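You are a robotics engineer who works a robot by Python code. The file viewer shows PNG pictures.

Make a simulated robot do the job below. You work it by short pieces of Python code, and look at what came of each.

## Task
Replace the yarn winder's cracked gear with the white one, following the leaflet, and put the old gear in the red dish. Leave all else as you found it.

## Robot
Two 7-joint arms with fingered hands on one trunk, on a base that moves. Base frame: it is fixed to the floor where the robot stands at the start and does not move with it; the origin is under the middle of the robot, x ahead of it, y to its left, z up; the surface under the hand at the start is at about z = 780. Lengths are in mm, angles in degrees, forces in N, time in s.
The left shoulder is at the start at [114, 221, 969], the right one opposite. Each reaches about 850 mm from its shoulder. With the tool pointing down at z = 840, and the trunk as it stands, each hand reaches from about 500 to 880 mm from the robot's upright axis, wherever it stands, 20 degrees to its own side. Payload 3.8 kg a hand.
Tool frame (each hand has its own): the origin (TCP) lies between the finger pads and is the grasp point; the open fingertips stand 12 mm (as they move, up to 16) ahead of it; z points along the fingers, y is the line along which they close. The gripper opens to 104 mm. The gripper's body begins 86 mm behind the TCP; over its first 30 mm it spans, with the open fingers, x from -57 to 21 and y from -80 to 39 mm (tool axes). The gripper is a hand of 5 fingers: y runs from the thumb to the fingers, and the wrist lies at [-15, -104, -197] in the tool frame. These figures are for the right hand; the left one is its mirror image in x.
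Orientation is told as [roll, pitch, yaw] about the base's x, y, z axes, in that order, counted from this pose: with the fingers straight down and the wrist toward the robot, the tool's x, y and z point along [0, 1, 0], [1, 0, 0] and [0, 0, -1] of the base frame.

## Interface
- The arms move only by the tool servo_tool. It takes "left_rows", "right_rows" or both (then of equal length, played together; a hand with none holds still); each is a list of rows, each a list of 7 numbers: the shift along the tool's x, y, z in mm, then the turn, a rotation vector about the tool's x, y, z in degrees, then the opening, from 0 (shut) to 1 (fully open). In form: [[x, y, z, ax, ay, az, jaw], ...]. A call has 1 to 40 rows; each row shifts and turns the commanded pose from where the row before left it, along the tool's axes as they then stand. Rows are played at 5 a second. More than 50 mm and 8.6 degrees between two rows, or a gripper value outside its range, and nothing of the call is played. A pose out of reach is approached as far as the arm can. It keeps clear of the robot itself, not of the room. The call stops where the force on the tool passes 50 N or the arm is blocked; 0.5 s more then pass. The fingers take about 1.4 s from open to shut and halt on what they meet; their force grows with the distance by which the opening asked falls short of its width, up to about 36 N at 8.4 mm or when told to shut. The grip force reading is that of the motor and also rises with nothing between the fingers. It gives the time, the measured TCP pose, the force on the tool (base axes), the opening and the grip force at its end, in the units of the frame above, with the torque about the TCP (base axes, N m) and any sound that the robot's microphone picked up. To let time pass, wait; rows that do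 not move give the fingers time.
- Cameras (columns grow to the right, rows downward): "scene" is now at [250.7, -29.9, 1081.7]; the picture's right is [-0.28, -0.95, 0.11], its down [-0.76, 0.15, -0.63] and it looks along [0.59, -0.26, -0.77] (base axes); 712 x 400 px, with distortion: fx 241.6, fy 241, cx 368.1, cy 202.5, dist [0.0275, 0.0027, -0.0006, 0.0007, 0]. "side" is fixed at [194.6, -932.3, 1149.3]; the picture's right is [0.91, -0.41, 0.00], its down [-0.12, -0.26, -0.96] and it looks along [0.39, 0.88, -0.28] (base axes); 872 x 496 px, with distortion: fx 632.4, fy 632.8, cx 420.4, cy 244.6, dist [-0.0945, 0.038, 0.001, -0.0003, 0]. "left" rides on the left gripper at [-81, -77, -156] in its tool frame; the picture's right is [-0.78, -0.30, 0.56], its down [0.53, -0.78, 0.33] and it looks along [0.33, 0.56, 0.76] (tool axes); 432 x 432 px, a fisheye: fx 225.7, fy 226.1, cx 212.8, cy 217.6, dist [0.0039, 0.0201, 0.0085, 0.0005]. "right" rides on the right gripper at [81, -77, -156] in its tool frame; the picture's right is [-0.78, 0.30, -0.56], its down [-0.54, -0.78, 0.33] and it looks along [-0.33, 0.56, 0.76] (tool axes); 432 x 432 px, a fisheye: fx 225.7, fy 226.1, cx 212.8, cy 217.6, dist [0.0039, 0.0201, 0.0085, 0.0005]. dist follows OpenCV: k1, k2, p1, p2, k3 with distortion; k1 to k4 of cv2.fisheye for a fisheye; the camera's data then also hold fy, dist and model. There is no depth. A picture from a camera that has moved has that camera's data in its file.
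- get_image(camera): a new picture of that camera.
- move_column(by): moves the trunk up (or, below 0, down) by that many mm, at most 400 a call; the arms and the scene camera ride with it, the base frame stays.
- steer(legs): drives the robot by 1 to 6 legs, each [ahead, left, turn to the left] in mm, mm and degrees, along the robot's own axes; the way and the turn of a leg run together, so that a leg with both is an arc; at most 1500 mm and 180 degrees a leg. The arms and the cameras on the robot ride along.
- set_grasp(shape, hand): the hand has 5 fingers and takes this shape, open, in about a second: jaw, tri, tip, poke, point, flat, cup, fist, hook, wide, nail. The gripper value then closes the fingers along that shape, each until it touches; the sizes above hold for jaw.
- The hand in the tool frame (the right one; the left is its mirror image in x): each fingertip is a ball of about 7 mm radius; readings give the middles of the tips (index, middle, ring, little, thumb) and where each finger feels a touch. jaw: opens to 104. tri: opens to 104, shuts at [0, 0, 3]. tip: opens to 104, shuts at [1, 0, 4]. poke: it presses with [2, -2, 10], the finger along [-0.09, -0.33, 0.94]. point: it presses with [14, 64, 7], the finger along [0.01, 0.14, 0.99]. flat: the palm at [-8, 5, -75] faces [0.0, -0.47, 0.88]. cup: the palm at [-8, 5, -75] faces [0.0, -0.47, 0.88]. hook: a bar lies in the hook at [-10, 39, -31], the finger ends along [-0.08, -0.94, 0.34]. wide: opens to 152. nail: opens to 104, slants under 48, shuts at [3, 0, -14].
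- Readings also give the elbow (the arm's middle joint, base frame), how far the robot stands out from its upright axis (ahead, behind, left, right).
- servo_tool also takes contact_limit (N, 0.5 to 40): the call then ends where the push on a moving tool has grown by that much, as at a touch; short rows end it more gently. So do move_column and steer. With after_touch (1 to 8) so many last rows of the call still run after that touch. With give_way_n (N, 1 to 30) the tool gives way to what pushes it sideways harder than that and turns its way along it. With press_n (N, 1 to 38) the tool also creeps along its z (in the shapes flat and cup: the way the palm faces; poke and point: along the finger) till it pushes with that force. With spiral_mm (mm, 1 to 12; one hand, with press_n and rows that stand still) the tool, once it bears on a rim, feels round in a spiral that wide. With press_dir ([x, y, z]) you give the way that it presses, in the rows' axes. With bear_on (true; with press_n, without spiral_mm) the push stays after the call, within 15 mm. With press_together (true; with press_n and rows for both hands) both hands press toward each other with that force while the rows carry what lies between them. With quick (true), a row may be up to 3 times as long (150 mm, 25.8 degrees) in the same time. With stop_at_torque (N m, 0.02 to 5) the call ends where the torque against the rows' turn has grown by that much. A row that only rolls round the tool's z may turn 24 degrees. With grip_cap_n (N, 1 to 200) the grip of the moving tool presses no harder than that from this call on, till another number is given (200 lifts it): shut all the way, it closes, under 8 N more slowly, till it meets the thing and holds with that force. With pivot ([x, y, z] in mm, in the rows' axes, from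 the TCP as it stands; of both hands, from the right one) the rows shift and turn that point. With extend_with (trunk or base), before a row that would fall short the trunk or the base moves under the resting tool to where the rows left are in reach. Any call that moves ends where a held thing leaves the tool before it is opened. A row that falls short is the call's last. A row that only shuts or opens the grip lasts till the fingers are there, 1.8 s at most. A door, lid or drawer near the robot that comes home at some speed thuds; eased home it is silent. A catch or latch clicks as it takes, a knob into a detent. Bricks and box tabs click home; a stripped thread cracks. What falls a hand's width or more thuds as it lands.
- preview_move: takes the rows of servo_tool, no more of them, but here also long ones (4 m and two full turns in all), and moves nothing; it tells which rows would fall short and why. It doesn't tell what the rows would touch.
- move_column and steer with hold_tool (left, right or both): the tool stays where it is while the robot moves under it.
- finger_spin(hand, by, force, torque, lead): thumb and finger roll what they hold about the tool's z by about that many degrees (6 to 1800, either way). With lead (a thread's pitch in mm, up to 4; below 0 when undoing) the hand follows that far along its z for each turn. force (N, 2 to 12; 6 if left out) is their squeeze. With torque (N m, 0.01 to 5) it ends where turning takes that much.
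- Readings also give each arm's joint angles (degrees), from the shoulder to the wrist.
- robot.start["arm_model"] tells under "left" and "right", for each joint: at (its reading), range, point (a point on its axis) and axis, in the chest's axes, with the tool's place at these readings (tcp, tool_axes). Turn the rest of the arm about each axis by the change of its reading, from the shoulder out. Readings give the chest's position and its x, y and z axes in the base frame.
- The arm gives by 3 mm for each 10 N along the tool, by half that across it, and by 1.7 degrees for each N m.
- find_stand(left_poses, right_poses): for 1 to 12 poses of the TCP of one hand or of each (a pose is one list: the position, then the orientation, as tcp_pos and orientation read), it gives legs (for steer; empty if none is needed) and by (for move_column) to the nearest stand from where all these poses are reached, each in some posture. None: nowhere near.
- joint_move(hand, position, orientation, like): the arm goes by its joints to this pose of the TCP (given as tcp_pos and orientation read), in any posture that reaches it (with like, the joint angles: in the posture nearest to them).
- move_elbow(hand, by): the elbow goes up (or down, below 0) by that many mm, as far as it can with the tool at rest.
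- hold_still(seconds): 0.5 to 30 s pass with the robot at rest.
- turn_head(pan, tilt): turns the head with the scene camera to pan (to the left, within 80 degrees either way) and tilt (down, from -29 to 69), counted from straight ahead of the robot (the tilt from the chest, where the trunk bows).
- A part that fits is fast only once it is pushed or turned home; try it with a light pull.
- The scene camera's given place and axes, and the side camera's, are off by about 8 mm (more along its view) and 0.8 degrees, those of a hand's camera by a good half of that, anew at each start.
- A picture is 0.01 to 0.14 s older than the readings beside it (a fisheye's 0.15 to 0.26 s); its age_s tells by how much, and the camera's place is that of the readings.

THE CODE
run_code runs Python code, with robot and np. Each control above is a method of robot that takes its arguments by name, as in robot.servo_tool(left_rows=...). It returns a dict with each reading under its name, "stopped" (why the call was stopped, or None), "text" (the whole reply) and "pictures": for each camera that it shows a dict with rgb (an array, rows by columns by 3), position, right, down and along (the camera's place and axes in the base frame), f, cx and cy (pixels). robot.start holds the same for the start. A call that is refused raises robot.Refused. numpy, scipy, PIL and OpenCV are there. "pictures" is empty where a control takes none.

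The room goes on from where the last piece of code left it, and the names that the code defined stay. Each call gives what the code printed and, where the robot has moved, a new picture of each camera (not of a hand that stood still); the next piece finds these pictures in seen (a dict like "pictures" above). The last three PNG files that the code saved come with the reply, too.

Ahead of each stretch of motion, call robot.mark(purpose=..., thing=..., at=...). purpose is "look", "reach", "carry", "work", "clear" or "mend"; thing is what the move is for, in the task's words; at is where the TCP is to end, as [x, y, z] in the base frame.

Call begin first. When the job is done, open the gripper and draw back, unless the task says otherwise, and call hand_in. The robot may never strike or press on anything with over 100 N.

Request:
begin()

```text
The code runs in /workdir/runs/start0.
time: 0.0
left_tcp_pos: [539.9, 294.8, 1050.0]
left_orientation: [0.0, 0.1, 0.1]
left_ft_force: [0.0, 0.3, 0.5]
left_moment: [0.01, 0.0, -0.01]
left_gripper_width: 103.5
left_finger_force: 0.0
left_shape: jaw
left_fingertips: [[-6.2, 58.1, 2.3], [10.9, 58.9, 4.0], [28.0, 60.2, -0.4], [42.3, 56.8, -19.6], [-0.4, -59.4, 2.4]]
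left_joint angles: [107.9, 54.2, -32.9, 102.9, 71.0, -115.2, 32.8]
left_elbow: [298.7, 446.4, 978.8]
right_tcp_pos: [496.8, -202.3, 1018.1]
right_orientation: [-0.1, 0.0, 0.0]
right_ft_force: [0.6, 0.0, 0.7]
right_moment: [-0.01, 0.04, -0.04]
right_gripper_width: 103.5
right_finger_force: 0.1
right_shape: jaw
right_fingertips: [[6.2, 57.8, 2.9], [-10.6, 58.9, 4.9], [-27.9, 59.1, 0.5], [-43.6, 57.5, -19.4], [-0.2, -58.6, 1.8]]
right_joint angles: [110.4, 52.1, -40.7, 117.9, -103.1, 115.0, -127.1]
right_elbow: [311.3, -439.4, 987.0]
trunk travel left (down, up): [-75.0, 381.0]
robot x, y, heading: [-2.6, -1.0, -0.0]
stands out: [616.0, 316.0, 528.0, 519.0]
chest position: [77.2, 0.5, 983.3]
chest axes: [[0.9295, 0.0, -0.3689], [0.0, 1.0, 0.0], [0.3689, 0.0, 0.9295]]
head pan, tilt: [-17.5, 29.6]
at 0 s; pictures: scene, right, left, side
```

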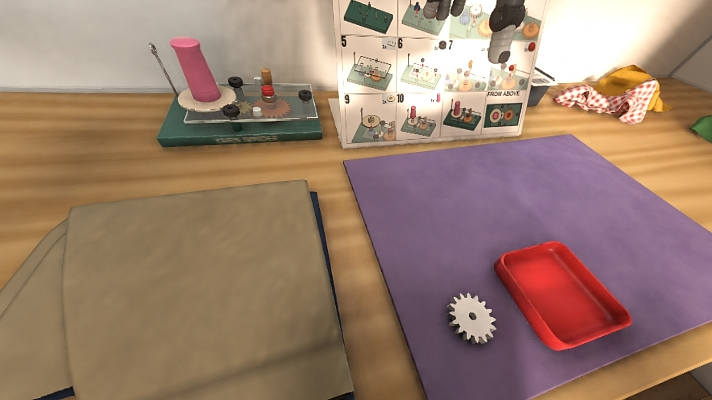

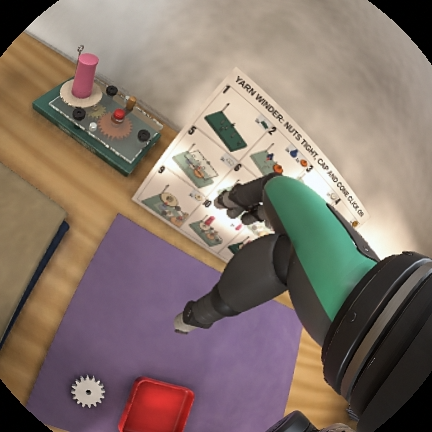

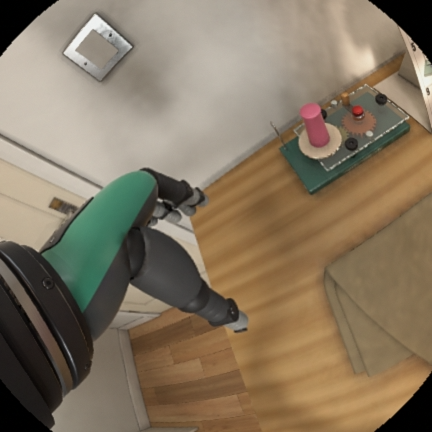

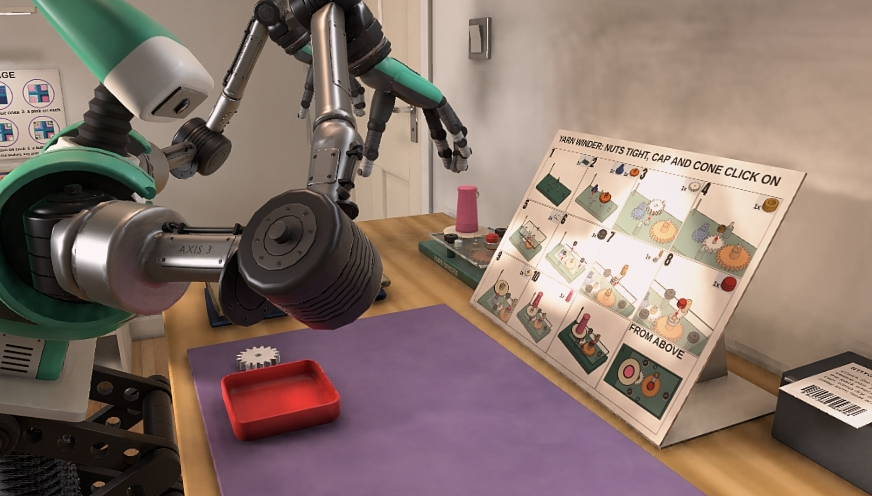

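```python
from PIL import Image
import cv2, os
print(robot.start.keys())
P=robot.start['pictures']
for k,v in P.items():
    print(k,{a:(b if a!='rgb' else b.shape) for a,b in v.items()})
def crop(pic,box,scale,name):
    rgb=pic['rgb'] if isinstance(pic,dict) else pic
    im=Image.fromarray(rgb).crop(box)
    im=im.resize((int(im.width*scale),int(im.height*scale)),Image.LANCZOS)
    im.save(name)
crop(P['side'],(460,120,820,460),4,'a.png')
crop(P['scene'],(140,20,340,160),6,'b.png')
crop(P['scene'],(325,0,565,155),6,'c.png')
print(robot.start['arm_model'])
```

```text
dict_keys(['stopped', 'text', 'time', 'left_tcp_pos', 'left_orientation', 'left_ft_force', 'left_moment', 'left_gripper_width', 'left_finger_force', 'left_shape', 'left_fingertips', 'left_joint angles', 'left_elbow', 'right_tcp_pos', 'right_orientation', 'right_ft_force', 'right_moment', 'right_gripper_width', 'right_finger_force', 'right_shape', 'right_fingertips', 'right_joint angles', 'right_elbow', 'trunk travel left (down, up)', 'robot x, y, heading', 'stands out', 'chest position', 'chest axes', 'head pan, tilt', 'pictures', 'arm_model'])
scene {'position': array([ 250.7,  -29.9, 1081.7]), 'right': array([-0.2796, -0.9537,  0.111 ]), 'down': array([-0.7587,  0.1486, -0.6343]), 'along': array([ 0.5884, -0.2616, -0.7651]), 'f': 241.6, 'cx': 368.1, 'cy': 202.5, 'fy': 241.0, 'dist': array([ 0.0275,  0.0027, -0.0006,  0.0007,  0.    ]), 'model': 'radial', 'age_s': 0.035, 'rgb': (400, 712, 3)}
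right {'position': array([ 420. , -120.1, 1175. ]), 'right': array([ 0.2958, -0.7762,  0.5567]), 'down': array([-0.7768, -0.5346, -0.3328]), 'along': array([ 0.5561, -0.334 , -0.7611]), 'f': 225.7, 'cx': 212.8, 'cy': 217.6, 'fy': 226.1, 'dist': array([0.0039, 0.0201, 0.0085, 0.0005]), 'model': 'fisheye', 'age_s': 0.205, 'rgb': (432, 432, 3)}
left {'position': array([ 463. ,  211.7, 1206.7]), 'right': array([-0.2954, -0.7764, -0.5568]), 'down': array([-0.7779,  0.5338, -0.3317]), 'along': array([ 0.5546,  0.3351, -0.7616]), 'f': 225.7, 'cx': 212.8, 'cy': 217.6, 'fy': 226.1, 'dist': array([0.0039, 0.0201, 0.0085, 0.0005]), 'model': 'fisheye', 'age_s': 0.223, 'rgb': (432, 432, 3)}
side {'position': array([ 194.6, -932.3, 1149.3]), 'right': array([ 0.9133, -0.4073,  0.    ]), 'down': array([-0.1156, -0.2593, -0.9588]), 'along': array([ 0.3906,  0.8757, -0.2839]), 'f': 632.4, 'cx': 420.4, 'cy': 244.6, 'fy': 632.8, 'dist': array([-0.0945,  0.038 ,  0.001 , -0.0003,  0.    ]), 'model': 'radial', 'age_s': 0.069, 'rgb': (496, 872, 3)}
{'left': {'at': [107.88, 54.19, -32.87, 102.87, 71.01, -115.17, 32.81], 'range': [[-66.0, 170.0], [-23.0, 147.0], [-147.0, 147.0], [2.0, 144.0], [-164.0, 164.0], [-115.0, 115.0], [-172.0, 172.0]], 'point': [[39.6, 152.1, 0.1], [39.6, 221.1, 0.2], [88.3, 292.1, 15.9], [206.9, 448.5, 80.3], [227.4, 418.3, 183.1], [234.7, 309.0, 377.3], [281.7, 309.0, 348.7]], 'axis': [[0.0, -1.0, 0.0], [-0.3074, 0.0, 0.9516], [-0.5567, -0.811, -0.1799], [0.815, -0.4914, -0.3072], [-0.0327, 0.4903, -0.8709], [-0.2819, -0.8406, -0.4626], [-0.854, 0.0, 0.5203]], 'slides': [False, False, False, False, False, False, False], 'tcp': [404.6, 294.0, 232.5], 'tool_axes': [[0.0, 1.0, -0.0001], [0.9295, 0.0001, 0.3689], [0.3689, -0.0001, -0.9295]]}, 'right': {'at': [110.45, 52.12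, -40.69, 117.88, -103.11, 115.04, -127.08], 'range': [[-66.0, 170.0], [-23.0, 147.0], [-147.0, 147.0], [2.0, 144.0], [-164.0, 164.0], [-115.0, 115.0], [-172.0, 172.0]], 'point': [[39.6, -152.1, 0.1], [39.6, -221.1, 0.1], [90.0, -290.3, 19.0], [214.0, -439.8, 89.2], [223.9, -379.0, 179.2], [206.7, -217.8, 332.3], [253.6, -217.8, 303.7]], 'axis': [[0.0, -1.0, 0.0], [0.3497, 0.0, -0.9369], [0.5753, -0.7893, 0.2147], [-0.7887, -0.4656, 0.4015], [-0.0773, 0.7229, 0.6866], [-0.4152, 0.6028, -0.6814], [0.8539, 0.0, -0.5204]], 'slides': [False, False, False, False, False, False, False], 'tcp': [376.5, -202.8, 187.5], 'tool_axes': [[-0.0001, 1.0, -0.0002], [0.9295, 0.0002, 0.3688], [0.3688, -0.0002, -0.9295]]}}
at 0 s; pictures: a.png, b.png, c.png
```

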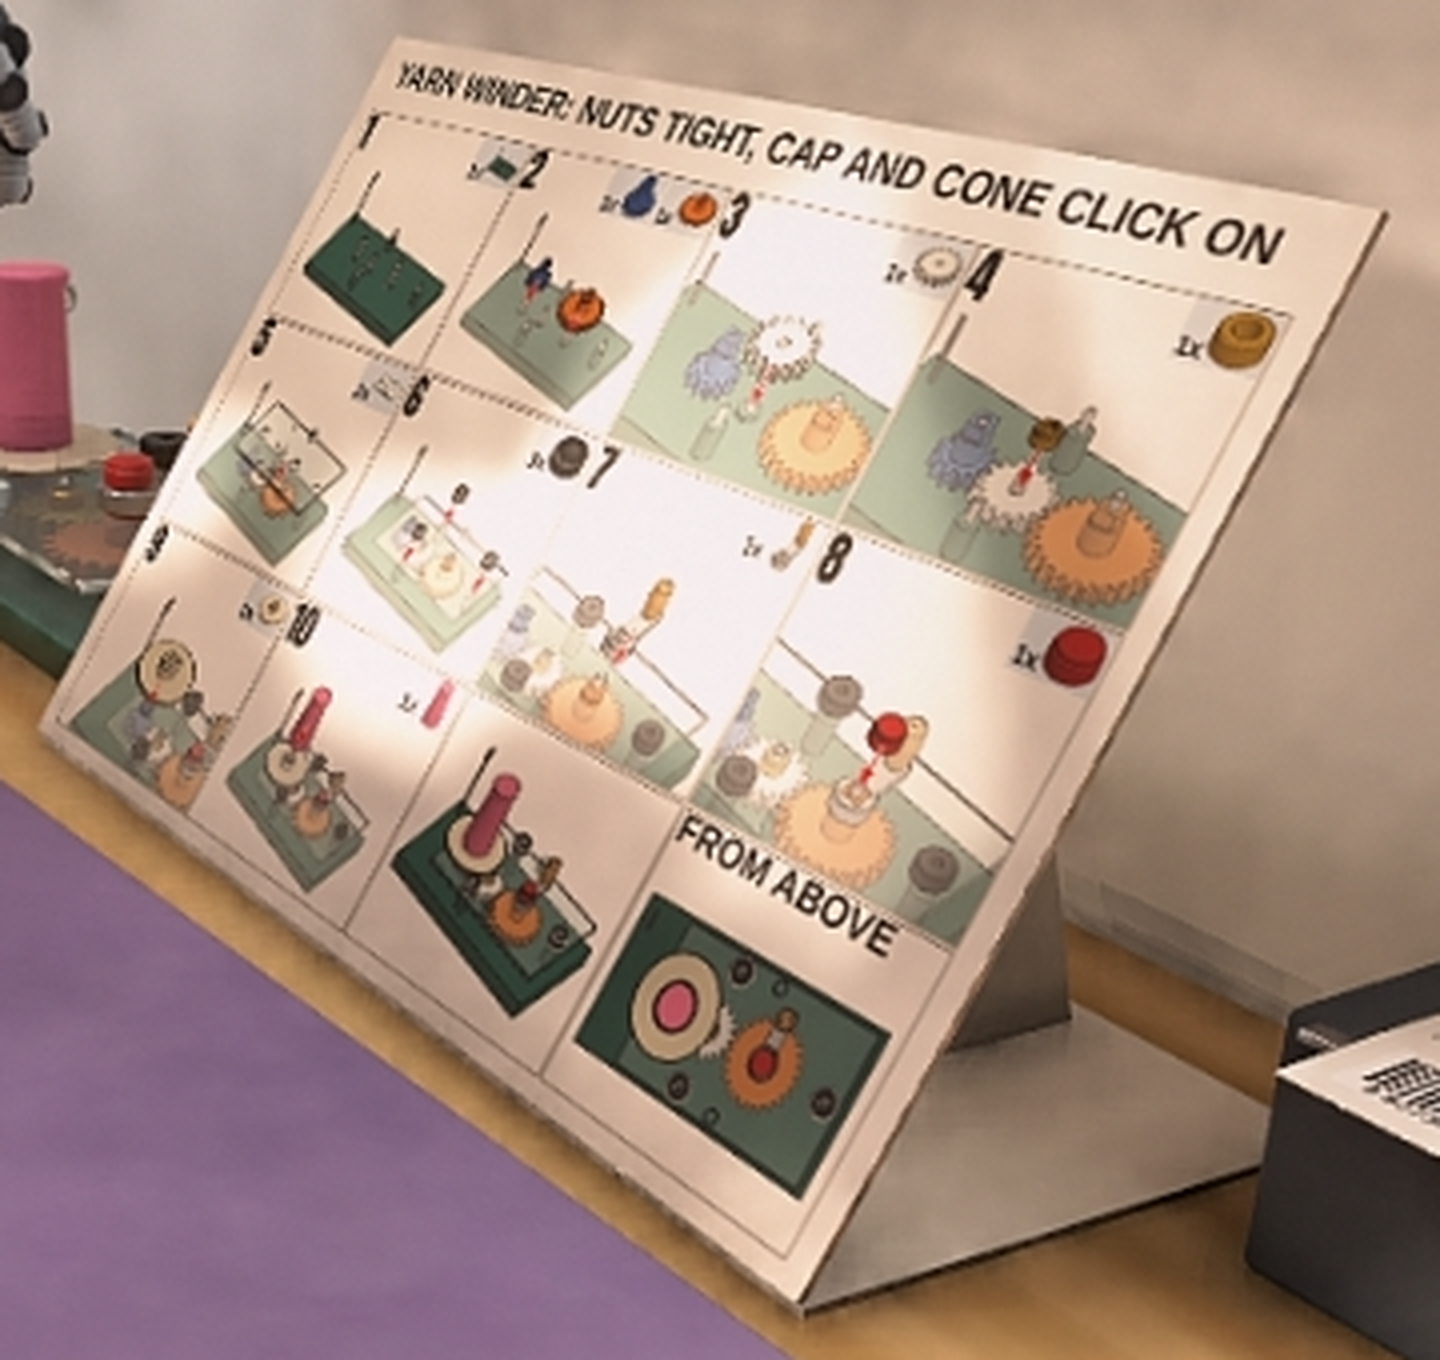

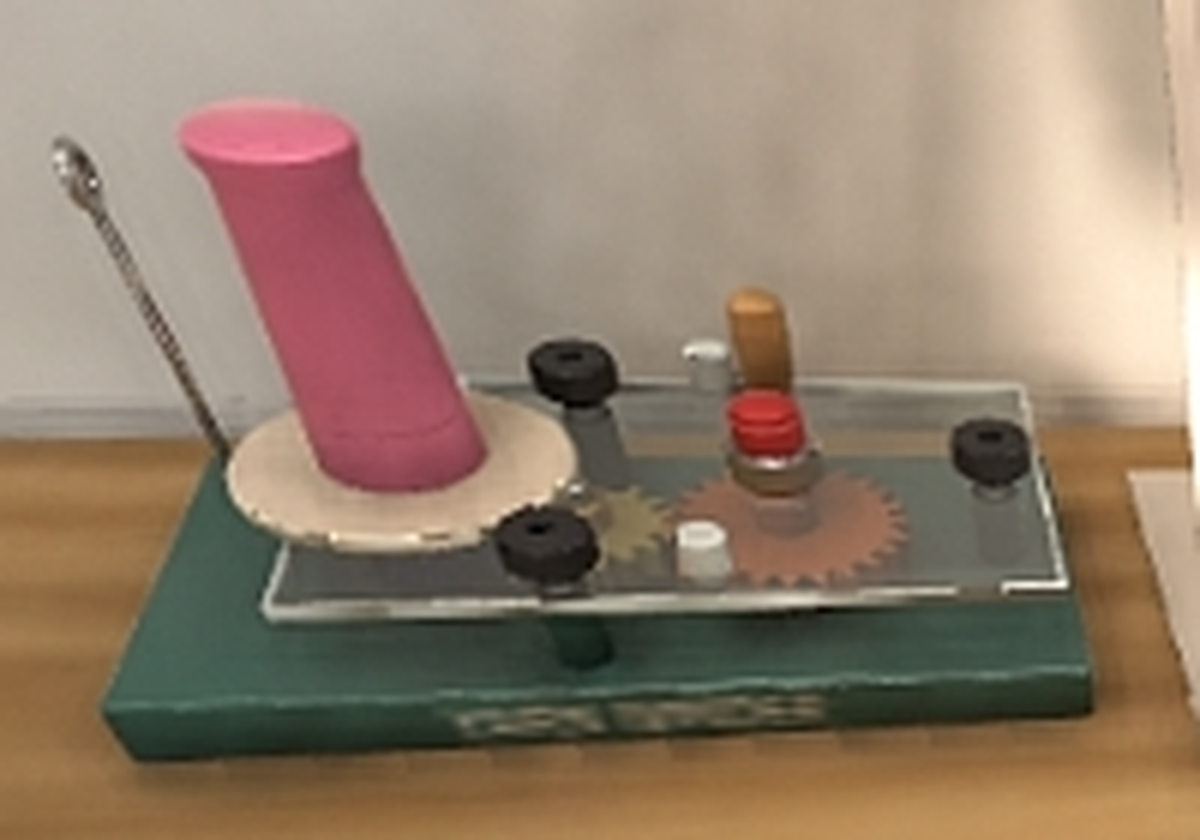

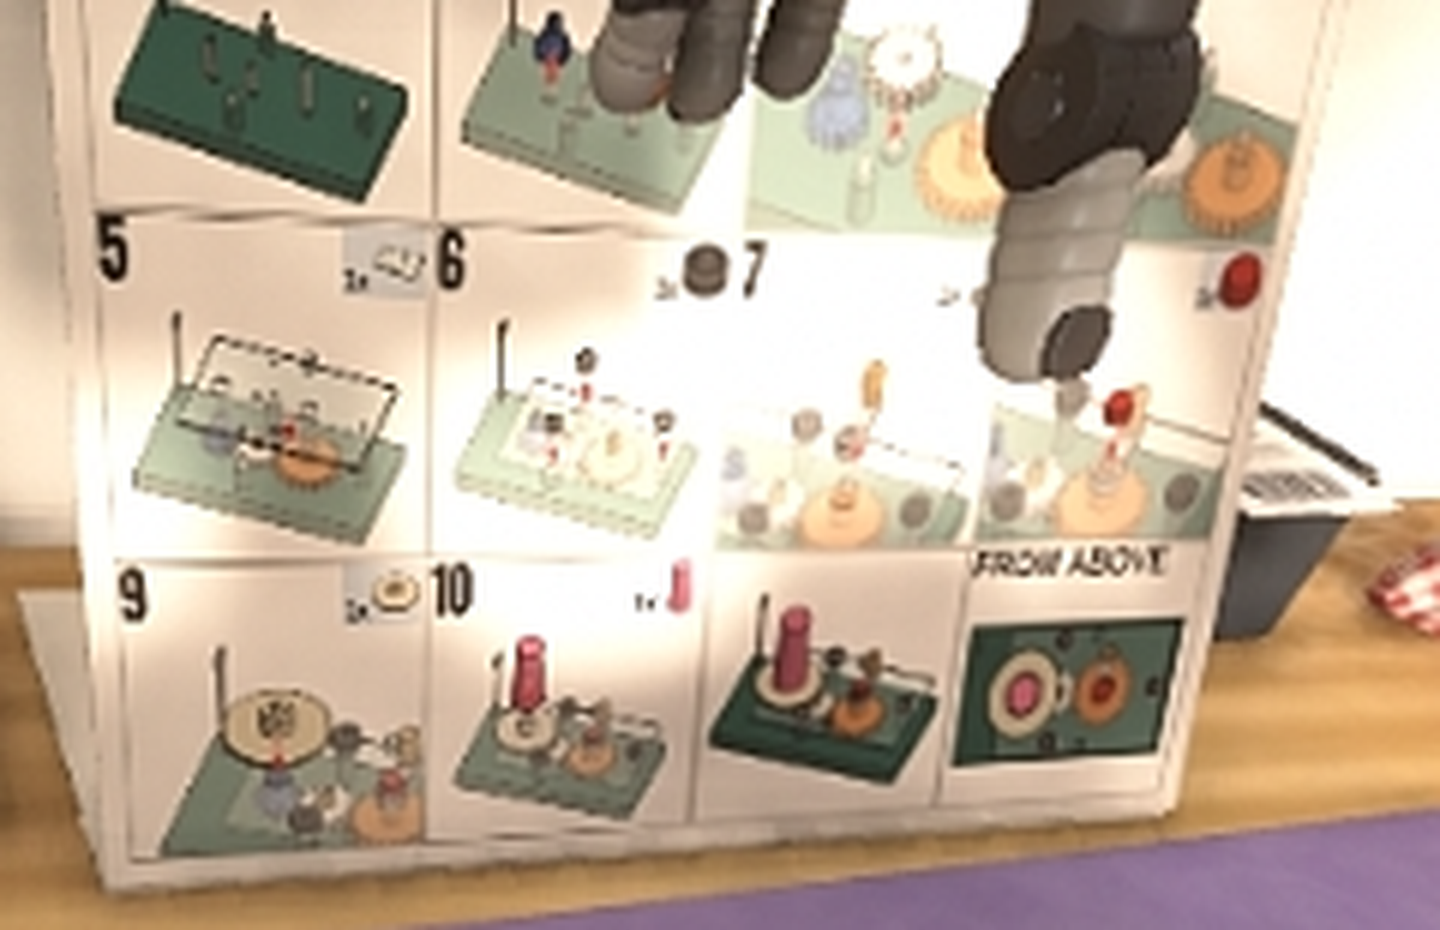

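```python
def avg(cam,n=8):
    ps=[robot.get_image(camera=cam)['pictures'][cam] for i in range(n)]
    p=dict(ps[-1]); p['rgb']=np.clip(np.mean([q['rgb'].astype(float) for q in ps],0)+.5,0,255).astype(np.uint8)
    return p
S0={c:avg(c) for c in ['side','scene','left','right']}
src=np.float32([[559,129.5],[806.5,173],[660.5,446],[470.5,302]])
W,H=1600,1300
M=cv2.getPerspectiveTransform(src,np.float32([[0,0],[W,0],[W,H],[0,H]]))
im=cv2.warpPerspective(S0['side']['rgb'],M,(W,H),flags=cv2.INTER_CUBIC)
g=(255*(im/255.)**1.8).astype(np.uint8)
Image.fromarray(g).save('a.png')
crop(S0['right'],(20,30,180,190),7,'b.png')
crop(S0['left'],(260,60,420,220),7,'c.png')
```

```text
at 0 s; pictures: a.png, b.png, c.png
```

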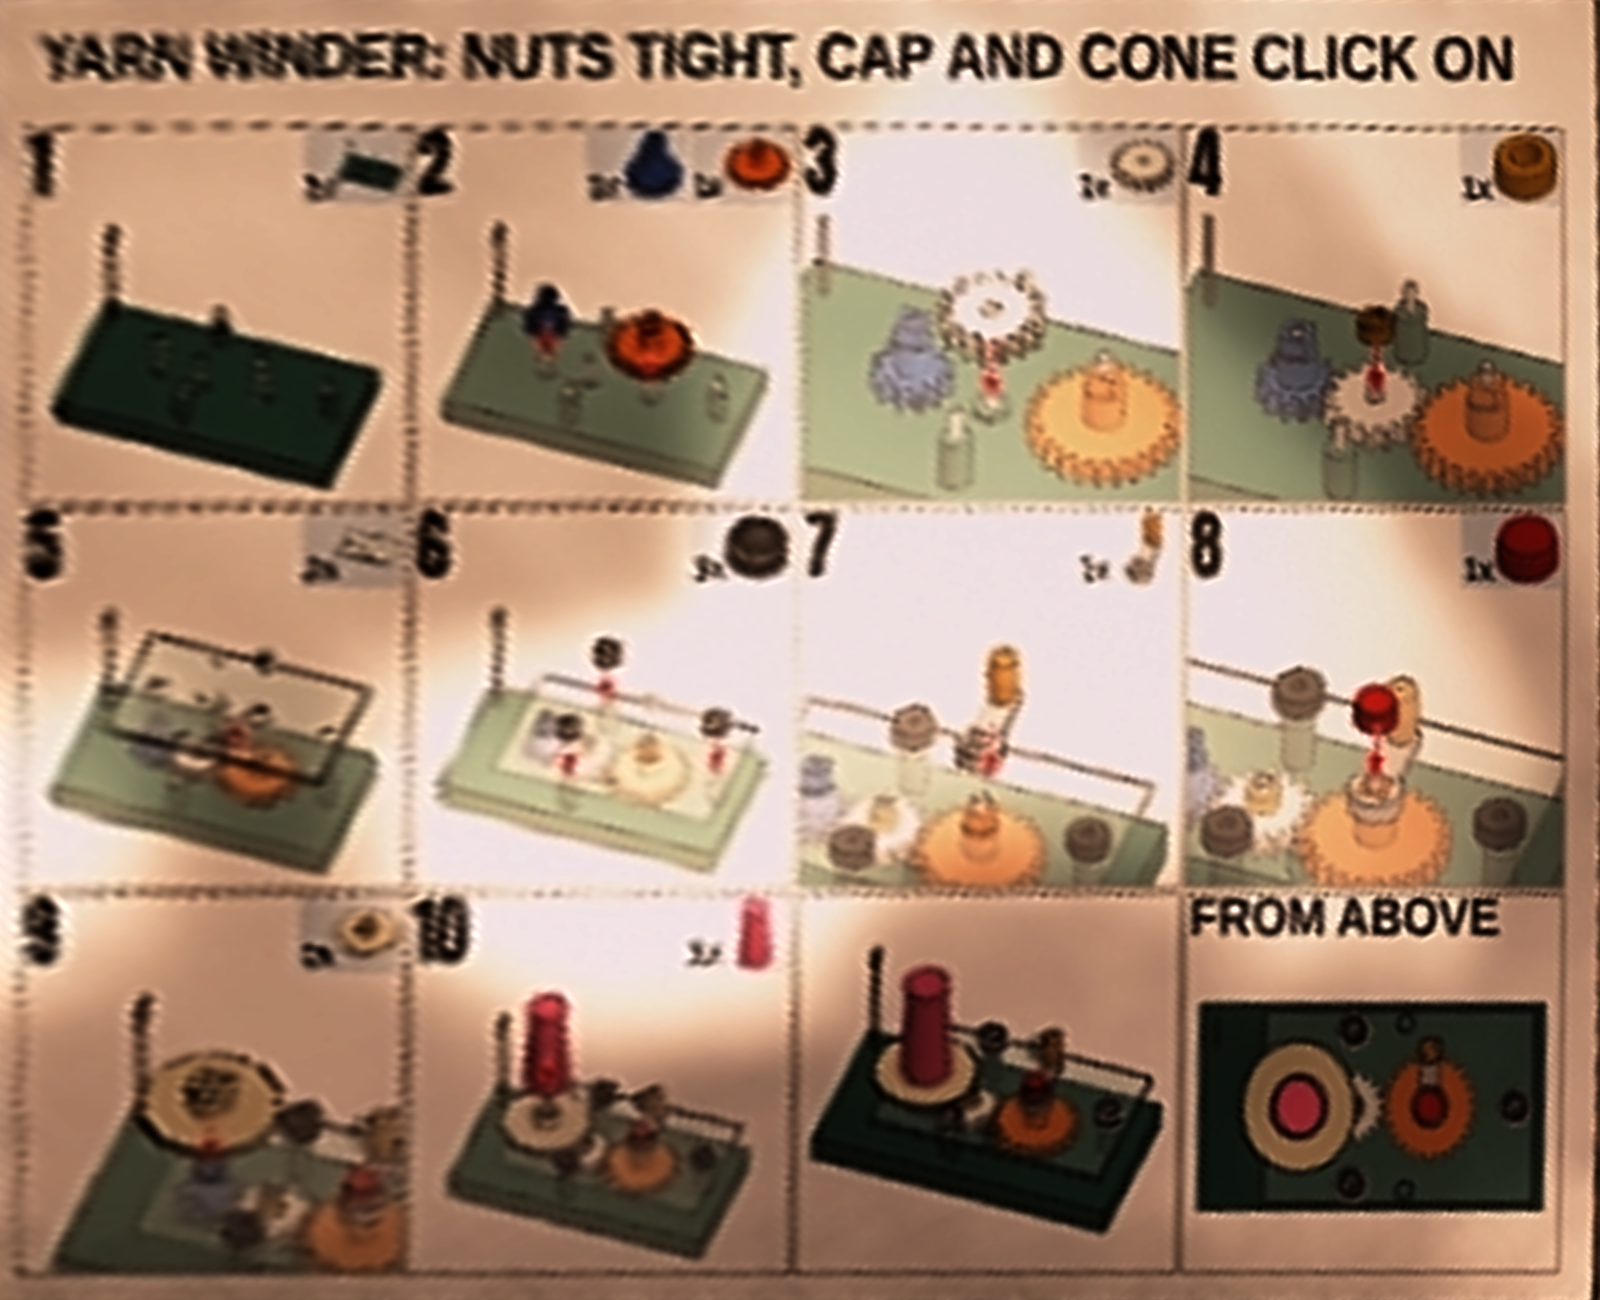

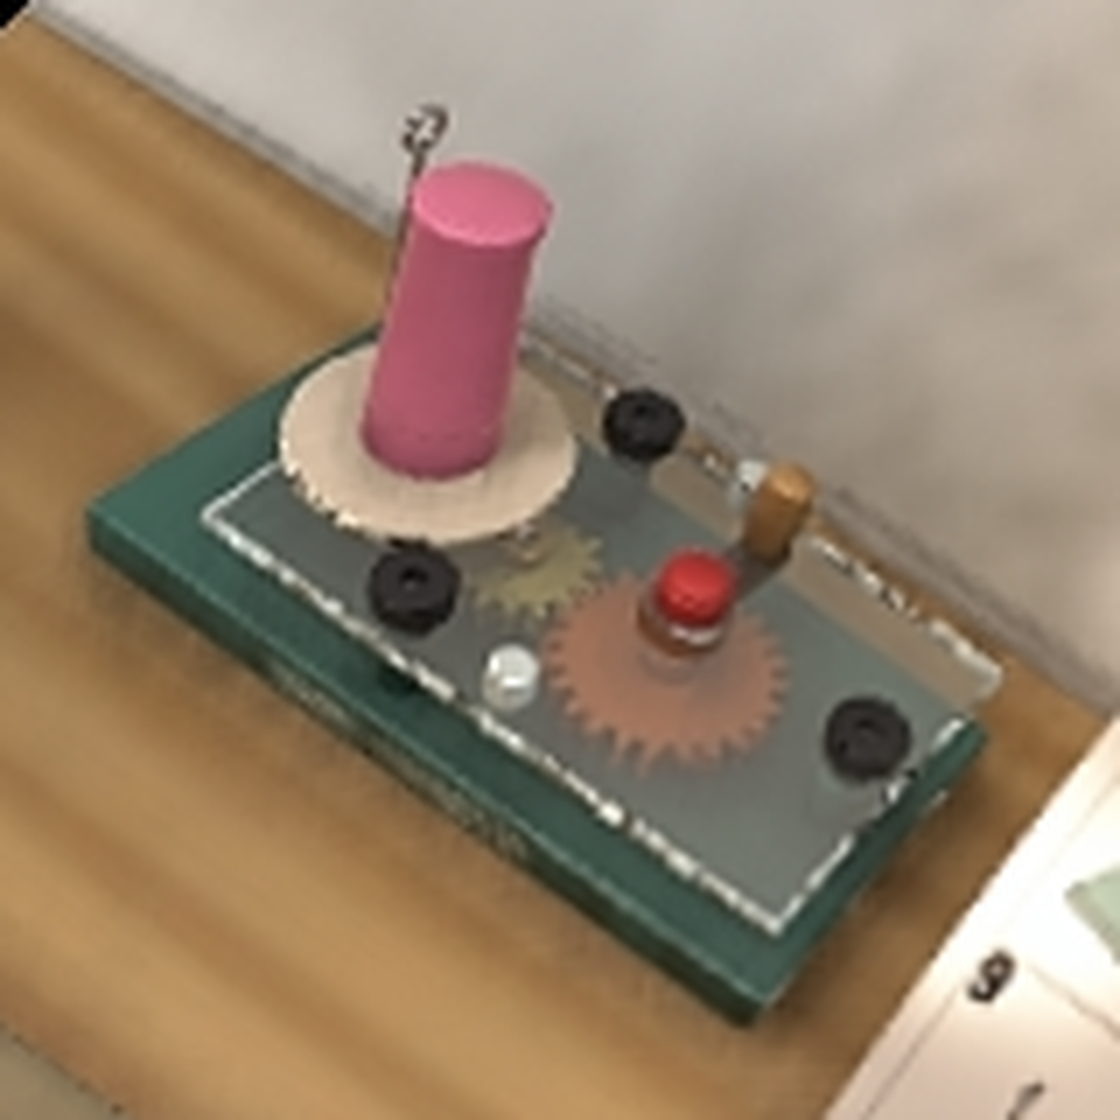

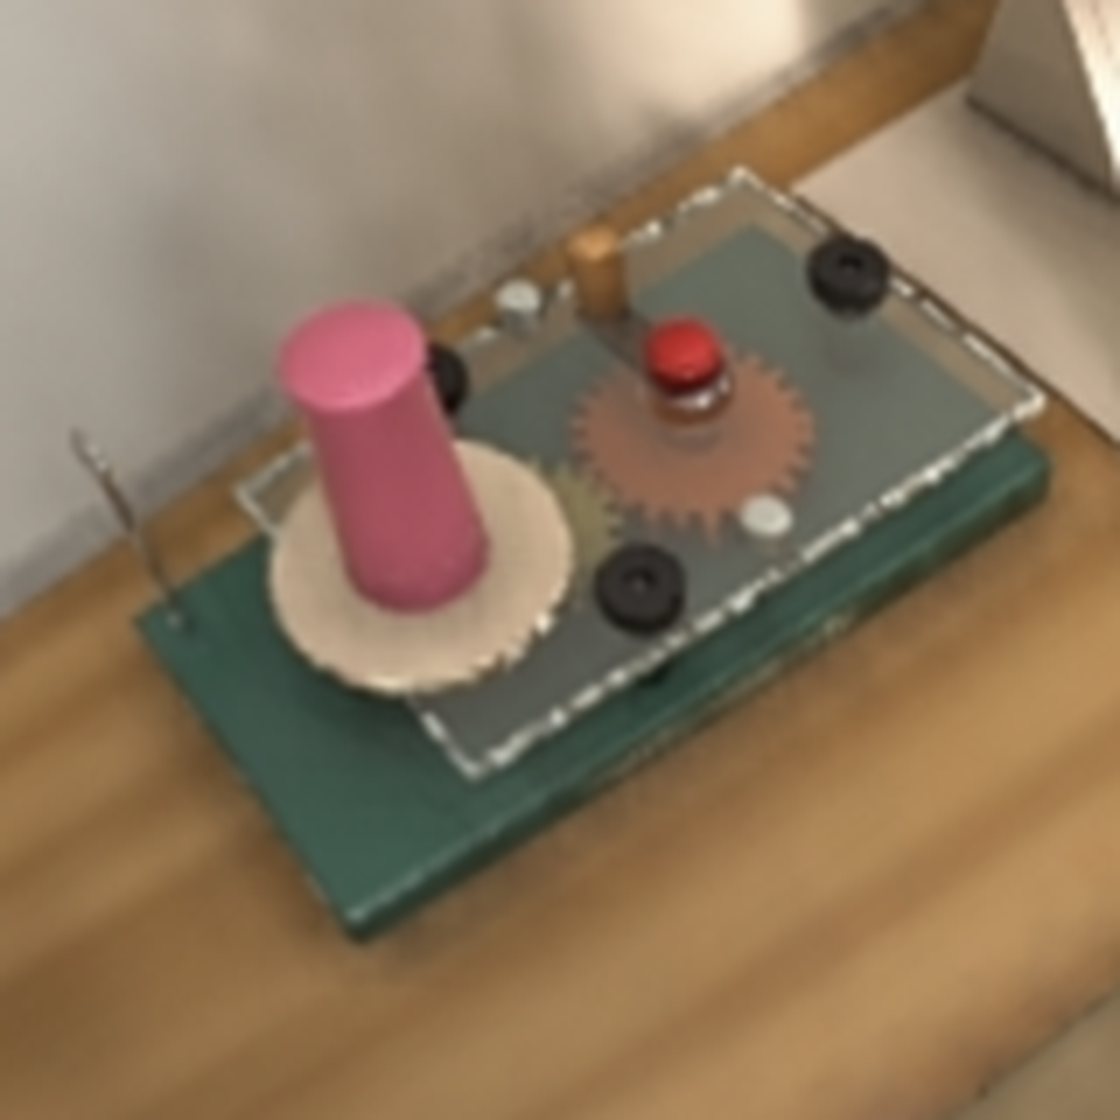

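```python
from scipy.spatial.transform import Rotation as Rot
from scipy.optimize import least_squares
np.set_printoptions(precision=1,suppress=True,linewidth=160)
def camR(p):
    R=np.array([p['right'],p['down'],p['along']],float).T
    u,s,vt=np.linalg.svd(R); return u@vt
def Kof(p): return np.array([[p['f'],0,p['cx']],[0,p['fy'],p['cy']],[0,0,1.]])
def proj_c(p,Xc):
    Xc=np.atleast_2d(Xc); d=p['dist']
    if p['model']=='fisheye':
        r=np.hypot(Xc[:,0],Xc[:,1]); th=np.arctan2(r,Xc[:,2])
        td=th*(1+d[0]*th**2+d[1]*th**4+d[2]*th**6+d[3]*th**8)
        x=Xc[:,0]/np.maximum(r,1e-9)*td; y=Xc[:,1]/np.maximum(r,1e-9)*td
    else:
        a=Xc[:,0]/Xc[:,2]; b=Xc[:,1]/Xc[:,2]; r2=a*a+b*b
        k=1+d[0]*r2+d[1]*r2**2+d[4]*r2**3
        x=a*k+2*d[2]*a*b+d[3]*(r2+2*a*a); y=b*k+d[2]*(r2+2*b*b)+2*d[3]*a*b
    return np.c_[p['f']*x+p['cx'],p['fy']*y+p['cy']]
def proj(p,X):
    return proj_c(p,(np.atleast_2d(X)-p['position'])@camR(p))
def ray(p,uv):
    pt=np.array(uv,float).reshape(1,1,2)
    if p['model']=='fisheye': n=cv2.fisheye.undistortPoints(pt,Kof(p),np.array(p['dist'],float))
    else: n=cv2.undistortPointsIter(pt,Kof(p),np.array(p['dist'],float),None,None,(3,50,1e-9))
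    v=np.array([n[0,0,0],n[0,0,1],1.]); v/=np.linalg.norm(v)
    return camR(p)@v
def onz(p,uv,z):
    d=ray(p,uv); return p['position']+d*(z-p['position'][2])/d[2]
def tri(obs):
    A=np.zeros((3,3));b=np.zeros(3)
    for p,uv in obs:
        d=ray(p,uv);Q=np.eye(3)-np.outer(d,d);A+=Q;b+=Q@p['position']
    X=np.linalg.solve(A,b)
    return X,[float(np.round(np.linalg.norm(np.cross(X-p['position'],ray(p,uv))),1)) for p,uv in obs]
def cz(box,s,uv): return (box[0]+(uv[0]+.5)/s-.5, box[1]+(uv[1]+.5)/s-.5)
sc=lambda *uv:(S0['scene'],cz((140,20),6,uv))
rc=lambda *uv:(S0['right'],cz((20,30),7,uv))
lc=lambda *uv:(S0['left'],cz((260,60),7,uv))
sd=lambda *uv:(S0['side'],cz((460,120),4,uv))
pts={'conetop':[sc(268,130),rc(482,203),lc(352,356),sd(27,266)],
'cap':[sc(763,408),rc(695,580),lc(684,347),sd(128,459)],
'handle':[sc(753,298),rc(788,482),lc(594,245)],
'nutF':[sc(541,529),rc(413,577),lc(640,580)],
'nutB':[sc(570,356),rc(645,412)],
'nutR':[sc(990,437),rc(868,730),lc(850,263)],
'knobF':[sc(701,533),rc(512,665),lc(768,514)],
'knobB':[sc(706,351),rc(748,474),lc(517,296)],
'covFL':[sc(266,603),rc(205,515),lc(476,772)],
'covFR':[sc(1066,579),rc(778,928),lc(1043,402)],
'covBR':[sc(1024,385),rc(1000,672),lc(740,174)],
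'baseFL':[sc(105,708),rc(88,514),lc(354,919)],
'baseFR':[sc(1094,668),rc(760,1005),lc(1051,466)],
'baseFLb':[sc(135,760),lc(360,942)],
'guide':[sc(75,172),rc(425,130),lc(90,450)],
}
for k,o in pts.items(): print(k,*tri(o))
print('white',tri([(S0['scene'],(472.5,316)),(S0['right'],(88,391)),(S0['side'],(258,354))]))
for n,uv in dict(mat1=(344,161),mat2=(572,135),cloth1=(307,180),cloth2=(70,208),dish1=(497,262),dish2=(556,241),dish3=(632,322),dish4=(558,350),leaf1=(343,148),leaf2=(521,136)).items(): print(n,onz(S0['scene'],uv,780))
```

```text
conetop [744.2 100.4 917.3] [3.4, 4.5, 4.2, 5.1]
cap [741.4  -1.4 848.7] [3.5, 5.6, 4.3, 5.6]
handle [772.6  -1.6 867.8] [3.2, 2.5, 2.9]
nutF [686.2  60.9 843.1] [4.4, 2.2, 4.5]
nutB [794.2  60.5 838.8] [2.6, 2.6]
nutR [733.7 -67.  842.8] [4.2, 3.3, 3.9]
knobF [679.7  19.7 844.1] [4.4, 2.7, 4.4]
knobB [792.1  17.4 844.6] [4.6, 3.3, 4.7]
covFL [674.2 129.1 830.1] [4.3, 1.1, 4.6]
covFR [669.2 -80.9 828.8] [3.2, 2.8, 2.3]
covBR [799.6 -84.5 828.4] [5.0, 4.6, 3.0]
baseFL [673.1 177.5 800.9] [4.6, 1.0, 5.3]
baseFR [666.6 -87.4 798.2] [3.6, 3.3, 2.8]
baseFLb [676.  178.7 781.5] [5.6, 5.6]
guide [790.6 163.3 891.2] [4.7, 1.7, 6.2]
white (array([ 292.7, -198. ,  794.5]), [9.5, 3.5, 7.0])
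mat1 [ 588.4 -116.8  780. ]
mat2 [ 591.5 -685.8  780. ]
cloth1 [550.6 -44.1 780. ]
cloth2 [549.6 258.8 780. ]
dish1 [ 340.1 -285.1  780. ]
dish2 [ 349.6 -403.5  780. ]
dish3 [ 229.8 -407.2  780. ]
dish4 [ 228.8 -286.9  780. ]
leaf1 [ 626.3 -123.3  780. ]
leaf2 [ 608.1 -546.6  780. ]
at 0 s; pictures: none, as the robot has not moved
```

```python
crop(S0['scene'],(0,0,712,400),2.4,'a.png')
crop(S0['left'],(0,0,432,432),3,'b.png')
crop(S0['right'],(0,0,432,432),3,'c.png')
print('wall/table scene',[onz(S0['scene'],uv,780) for uv in [(5,93),(100,92.5),(165,92.5),(325,91)]])
print('wall/table left',[onz(S0['left'],uv,780) for uv in [(195,192),(230,171),(275,146),(398,66)]])
print('table left edge',[onz(S0['left'],uv,780) for uv in [(192,215),(208,275),(245,385)]])
print('leaflet TL',tri([(S0['side'],(559,129.5)),(S0['right'],(235.5,68))]))
print('leaflet BL',tri([(S0['side'],(470.5,302)),(S0['right'],(132,199)),(S0['scene'],(342.5,148))]))
print('leaflet BR',tri([(S0['side'],(660.5,446)),(S0['scene'],(520,136))]))
print('table front',[onz(S0['scene'],uv,780) for uv in [(600,398),(710,347)]])
print(robot.find_stand(right_poses=[[293,-198,795,0,0,0],[285,-345,820,0,0,0],[740,60,812,0,0,0]]))
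print(robot.find_stand(left_poses=[[744,100,905,0,0,0],[744,100,960,0,0,0],[794,60,840,0,0,0],[686,60,840,0,0,0],[734,-67,840,0,0,0]]))
print(robot.find_stand(right_poses=[[744,100,905,0,0,0],[744,100,960,0,0,0],[794,60,840,0,0,0],[686,60,840,0,0,0],[734,-67,840,0,0,0]]))
```

```text
wall/table scene [array([852.8, 439.8, 780. ]), array([857.8, 314.4, 780. ]), array([857.7, 209.1, 780. ]), array([ 853.7, -128.2,  780. ])]
wall/table left [array([881.6, 422.6, 780. ]), array([866.2, 306.4, 780. ]), array([846. , 174.2, 780. ]), array([ 837.4, -244.7,  780. ])]
table left edge [array([820. , 453.8, 780. ]), array([646.5, 462.2, 780. ]), array([388.1, 463.3, 780. ])]
leaflet TL (array([ 788.9, -123.8, 1042.3]), [2.4, 2.4])
leaflet BL (array([ 637. , -121.8,  778.4]), [6.4, 3.0, 5.9])
leaflet BR (array([ 617.3, -549.2,  783.1]), [8.0, 8.0])
table front [array([ 183.6, -296.3,  780. ]), array([ 186.5, -475.3,  780. ])]
{'stopped': None, 'text': 'legs: [[-75.0, 225.0, 0.0], [0.0, 0.0, 30.0]]\nby: 0.0', 'legs': [[-75.0, 225.0, 0.0], [0.0, 0.0, 30.0]], 'by': 0.0, 'pictures': {}}
{'stopped': None, 'text': 'legs: [[0.0, -75.0, 0.0], [0.0, 0.0, -15.0]]\nby: 0.0', 'legs': [[0.0, -75.0, 0.0], [0.0, 0.0, -15.0]], 'by': 0.0, 'pictures': {}}
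{'stopped': None, 'text': 'legs: [[0.0, 0.0, 60.0]]\nby: 100.0', 'legs': [[0.0, 0.0, 60.0]], 'by': 100.0, 'pictures': {}}
at 0 s; pictures: scene, side, a.png, b.png, c.png
```

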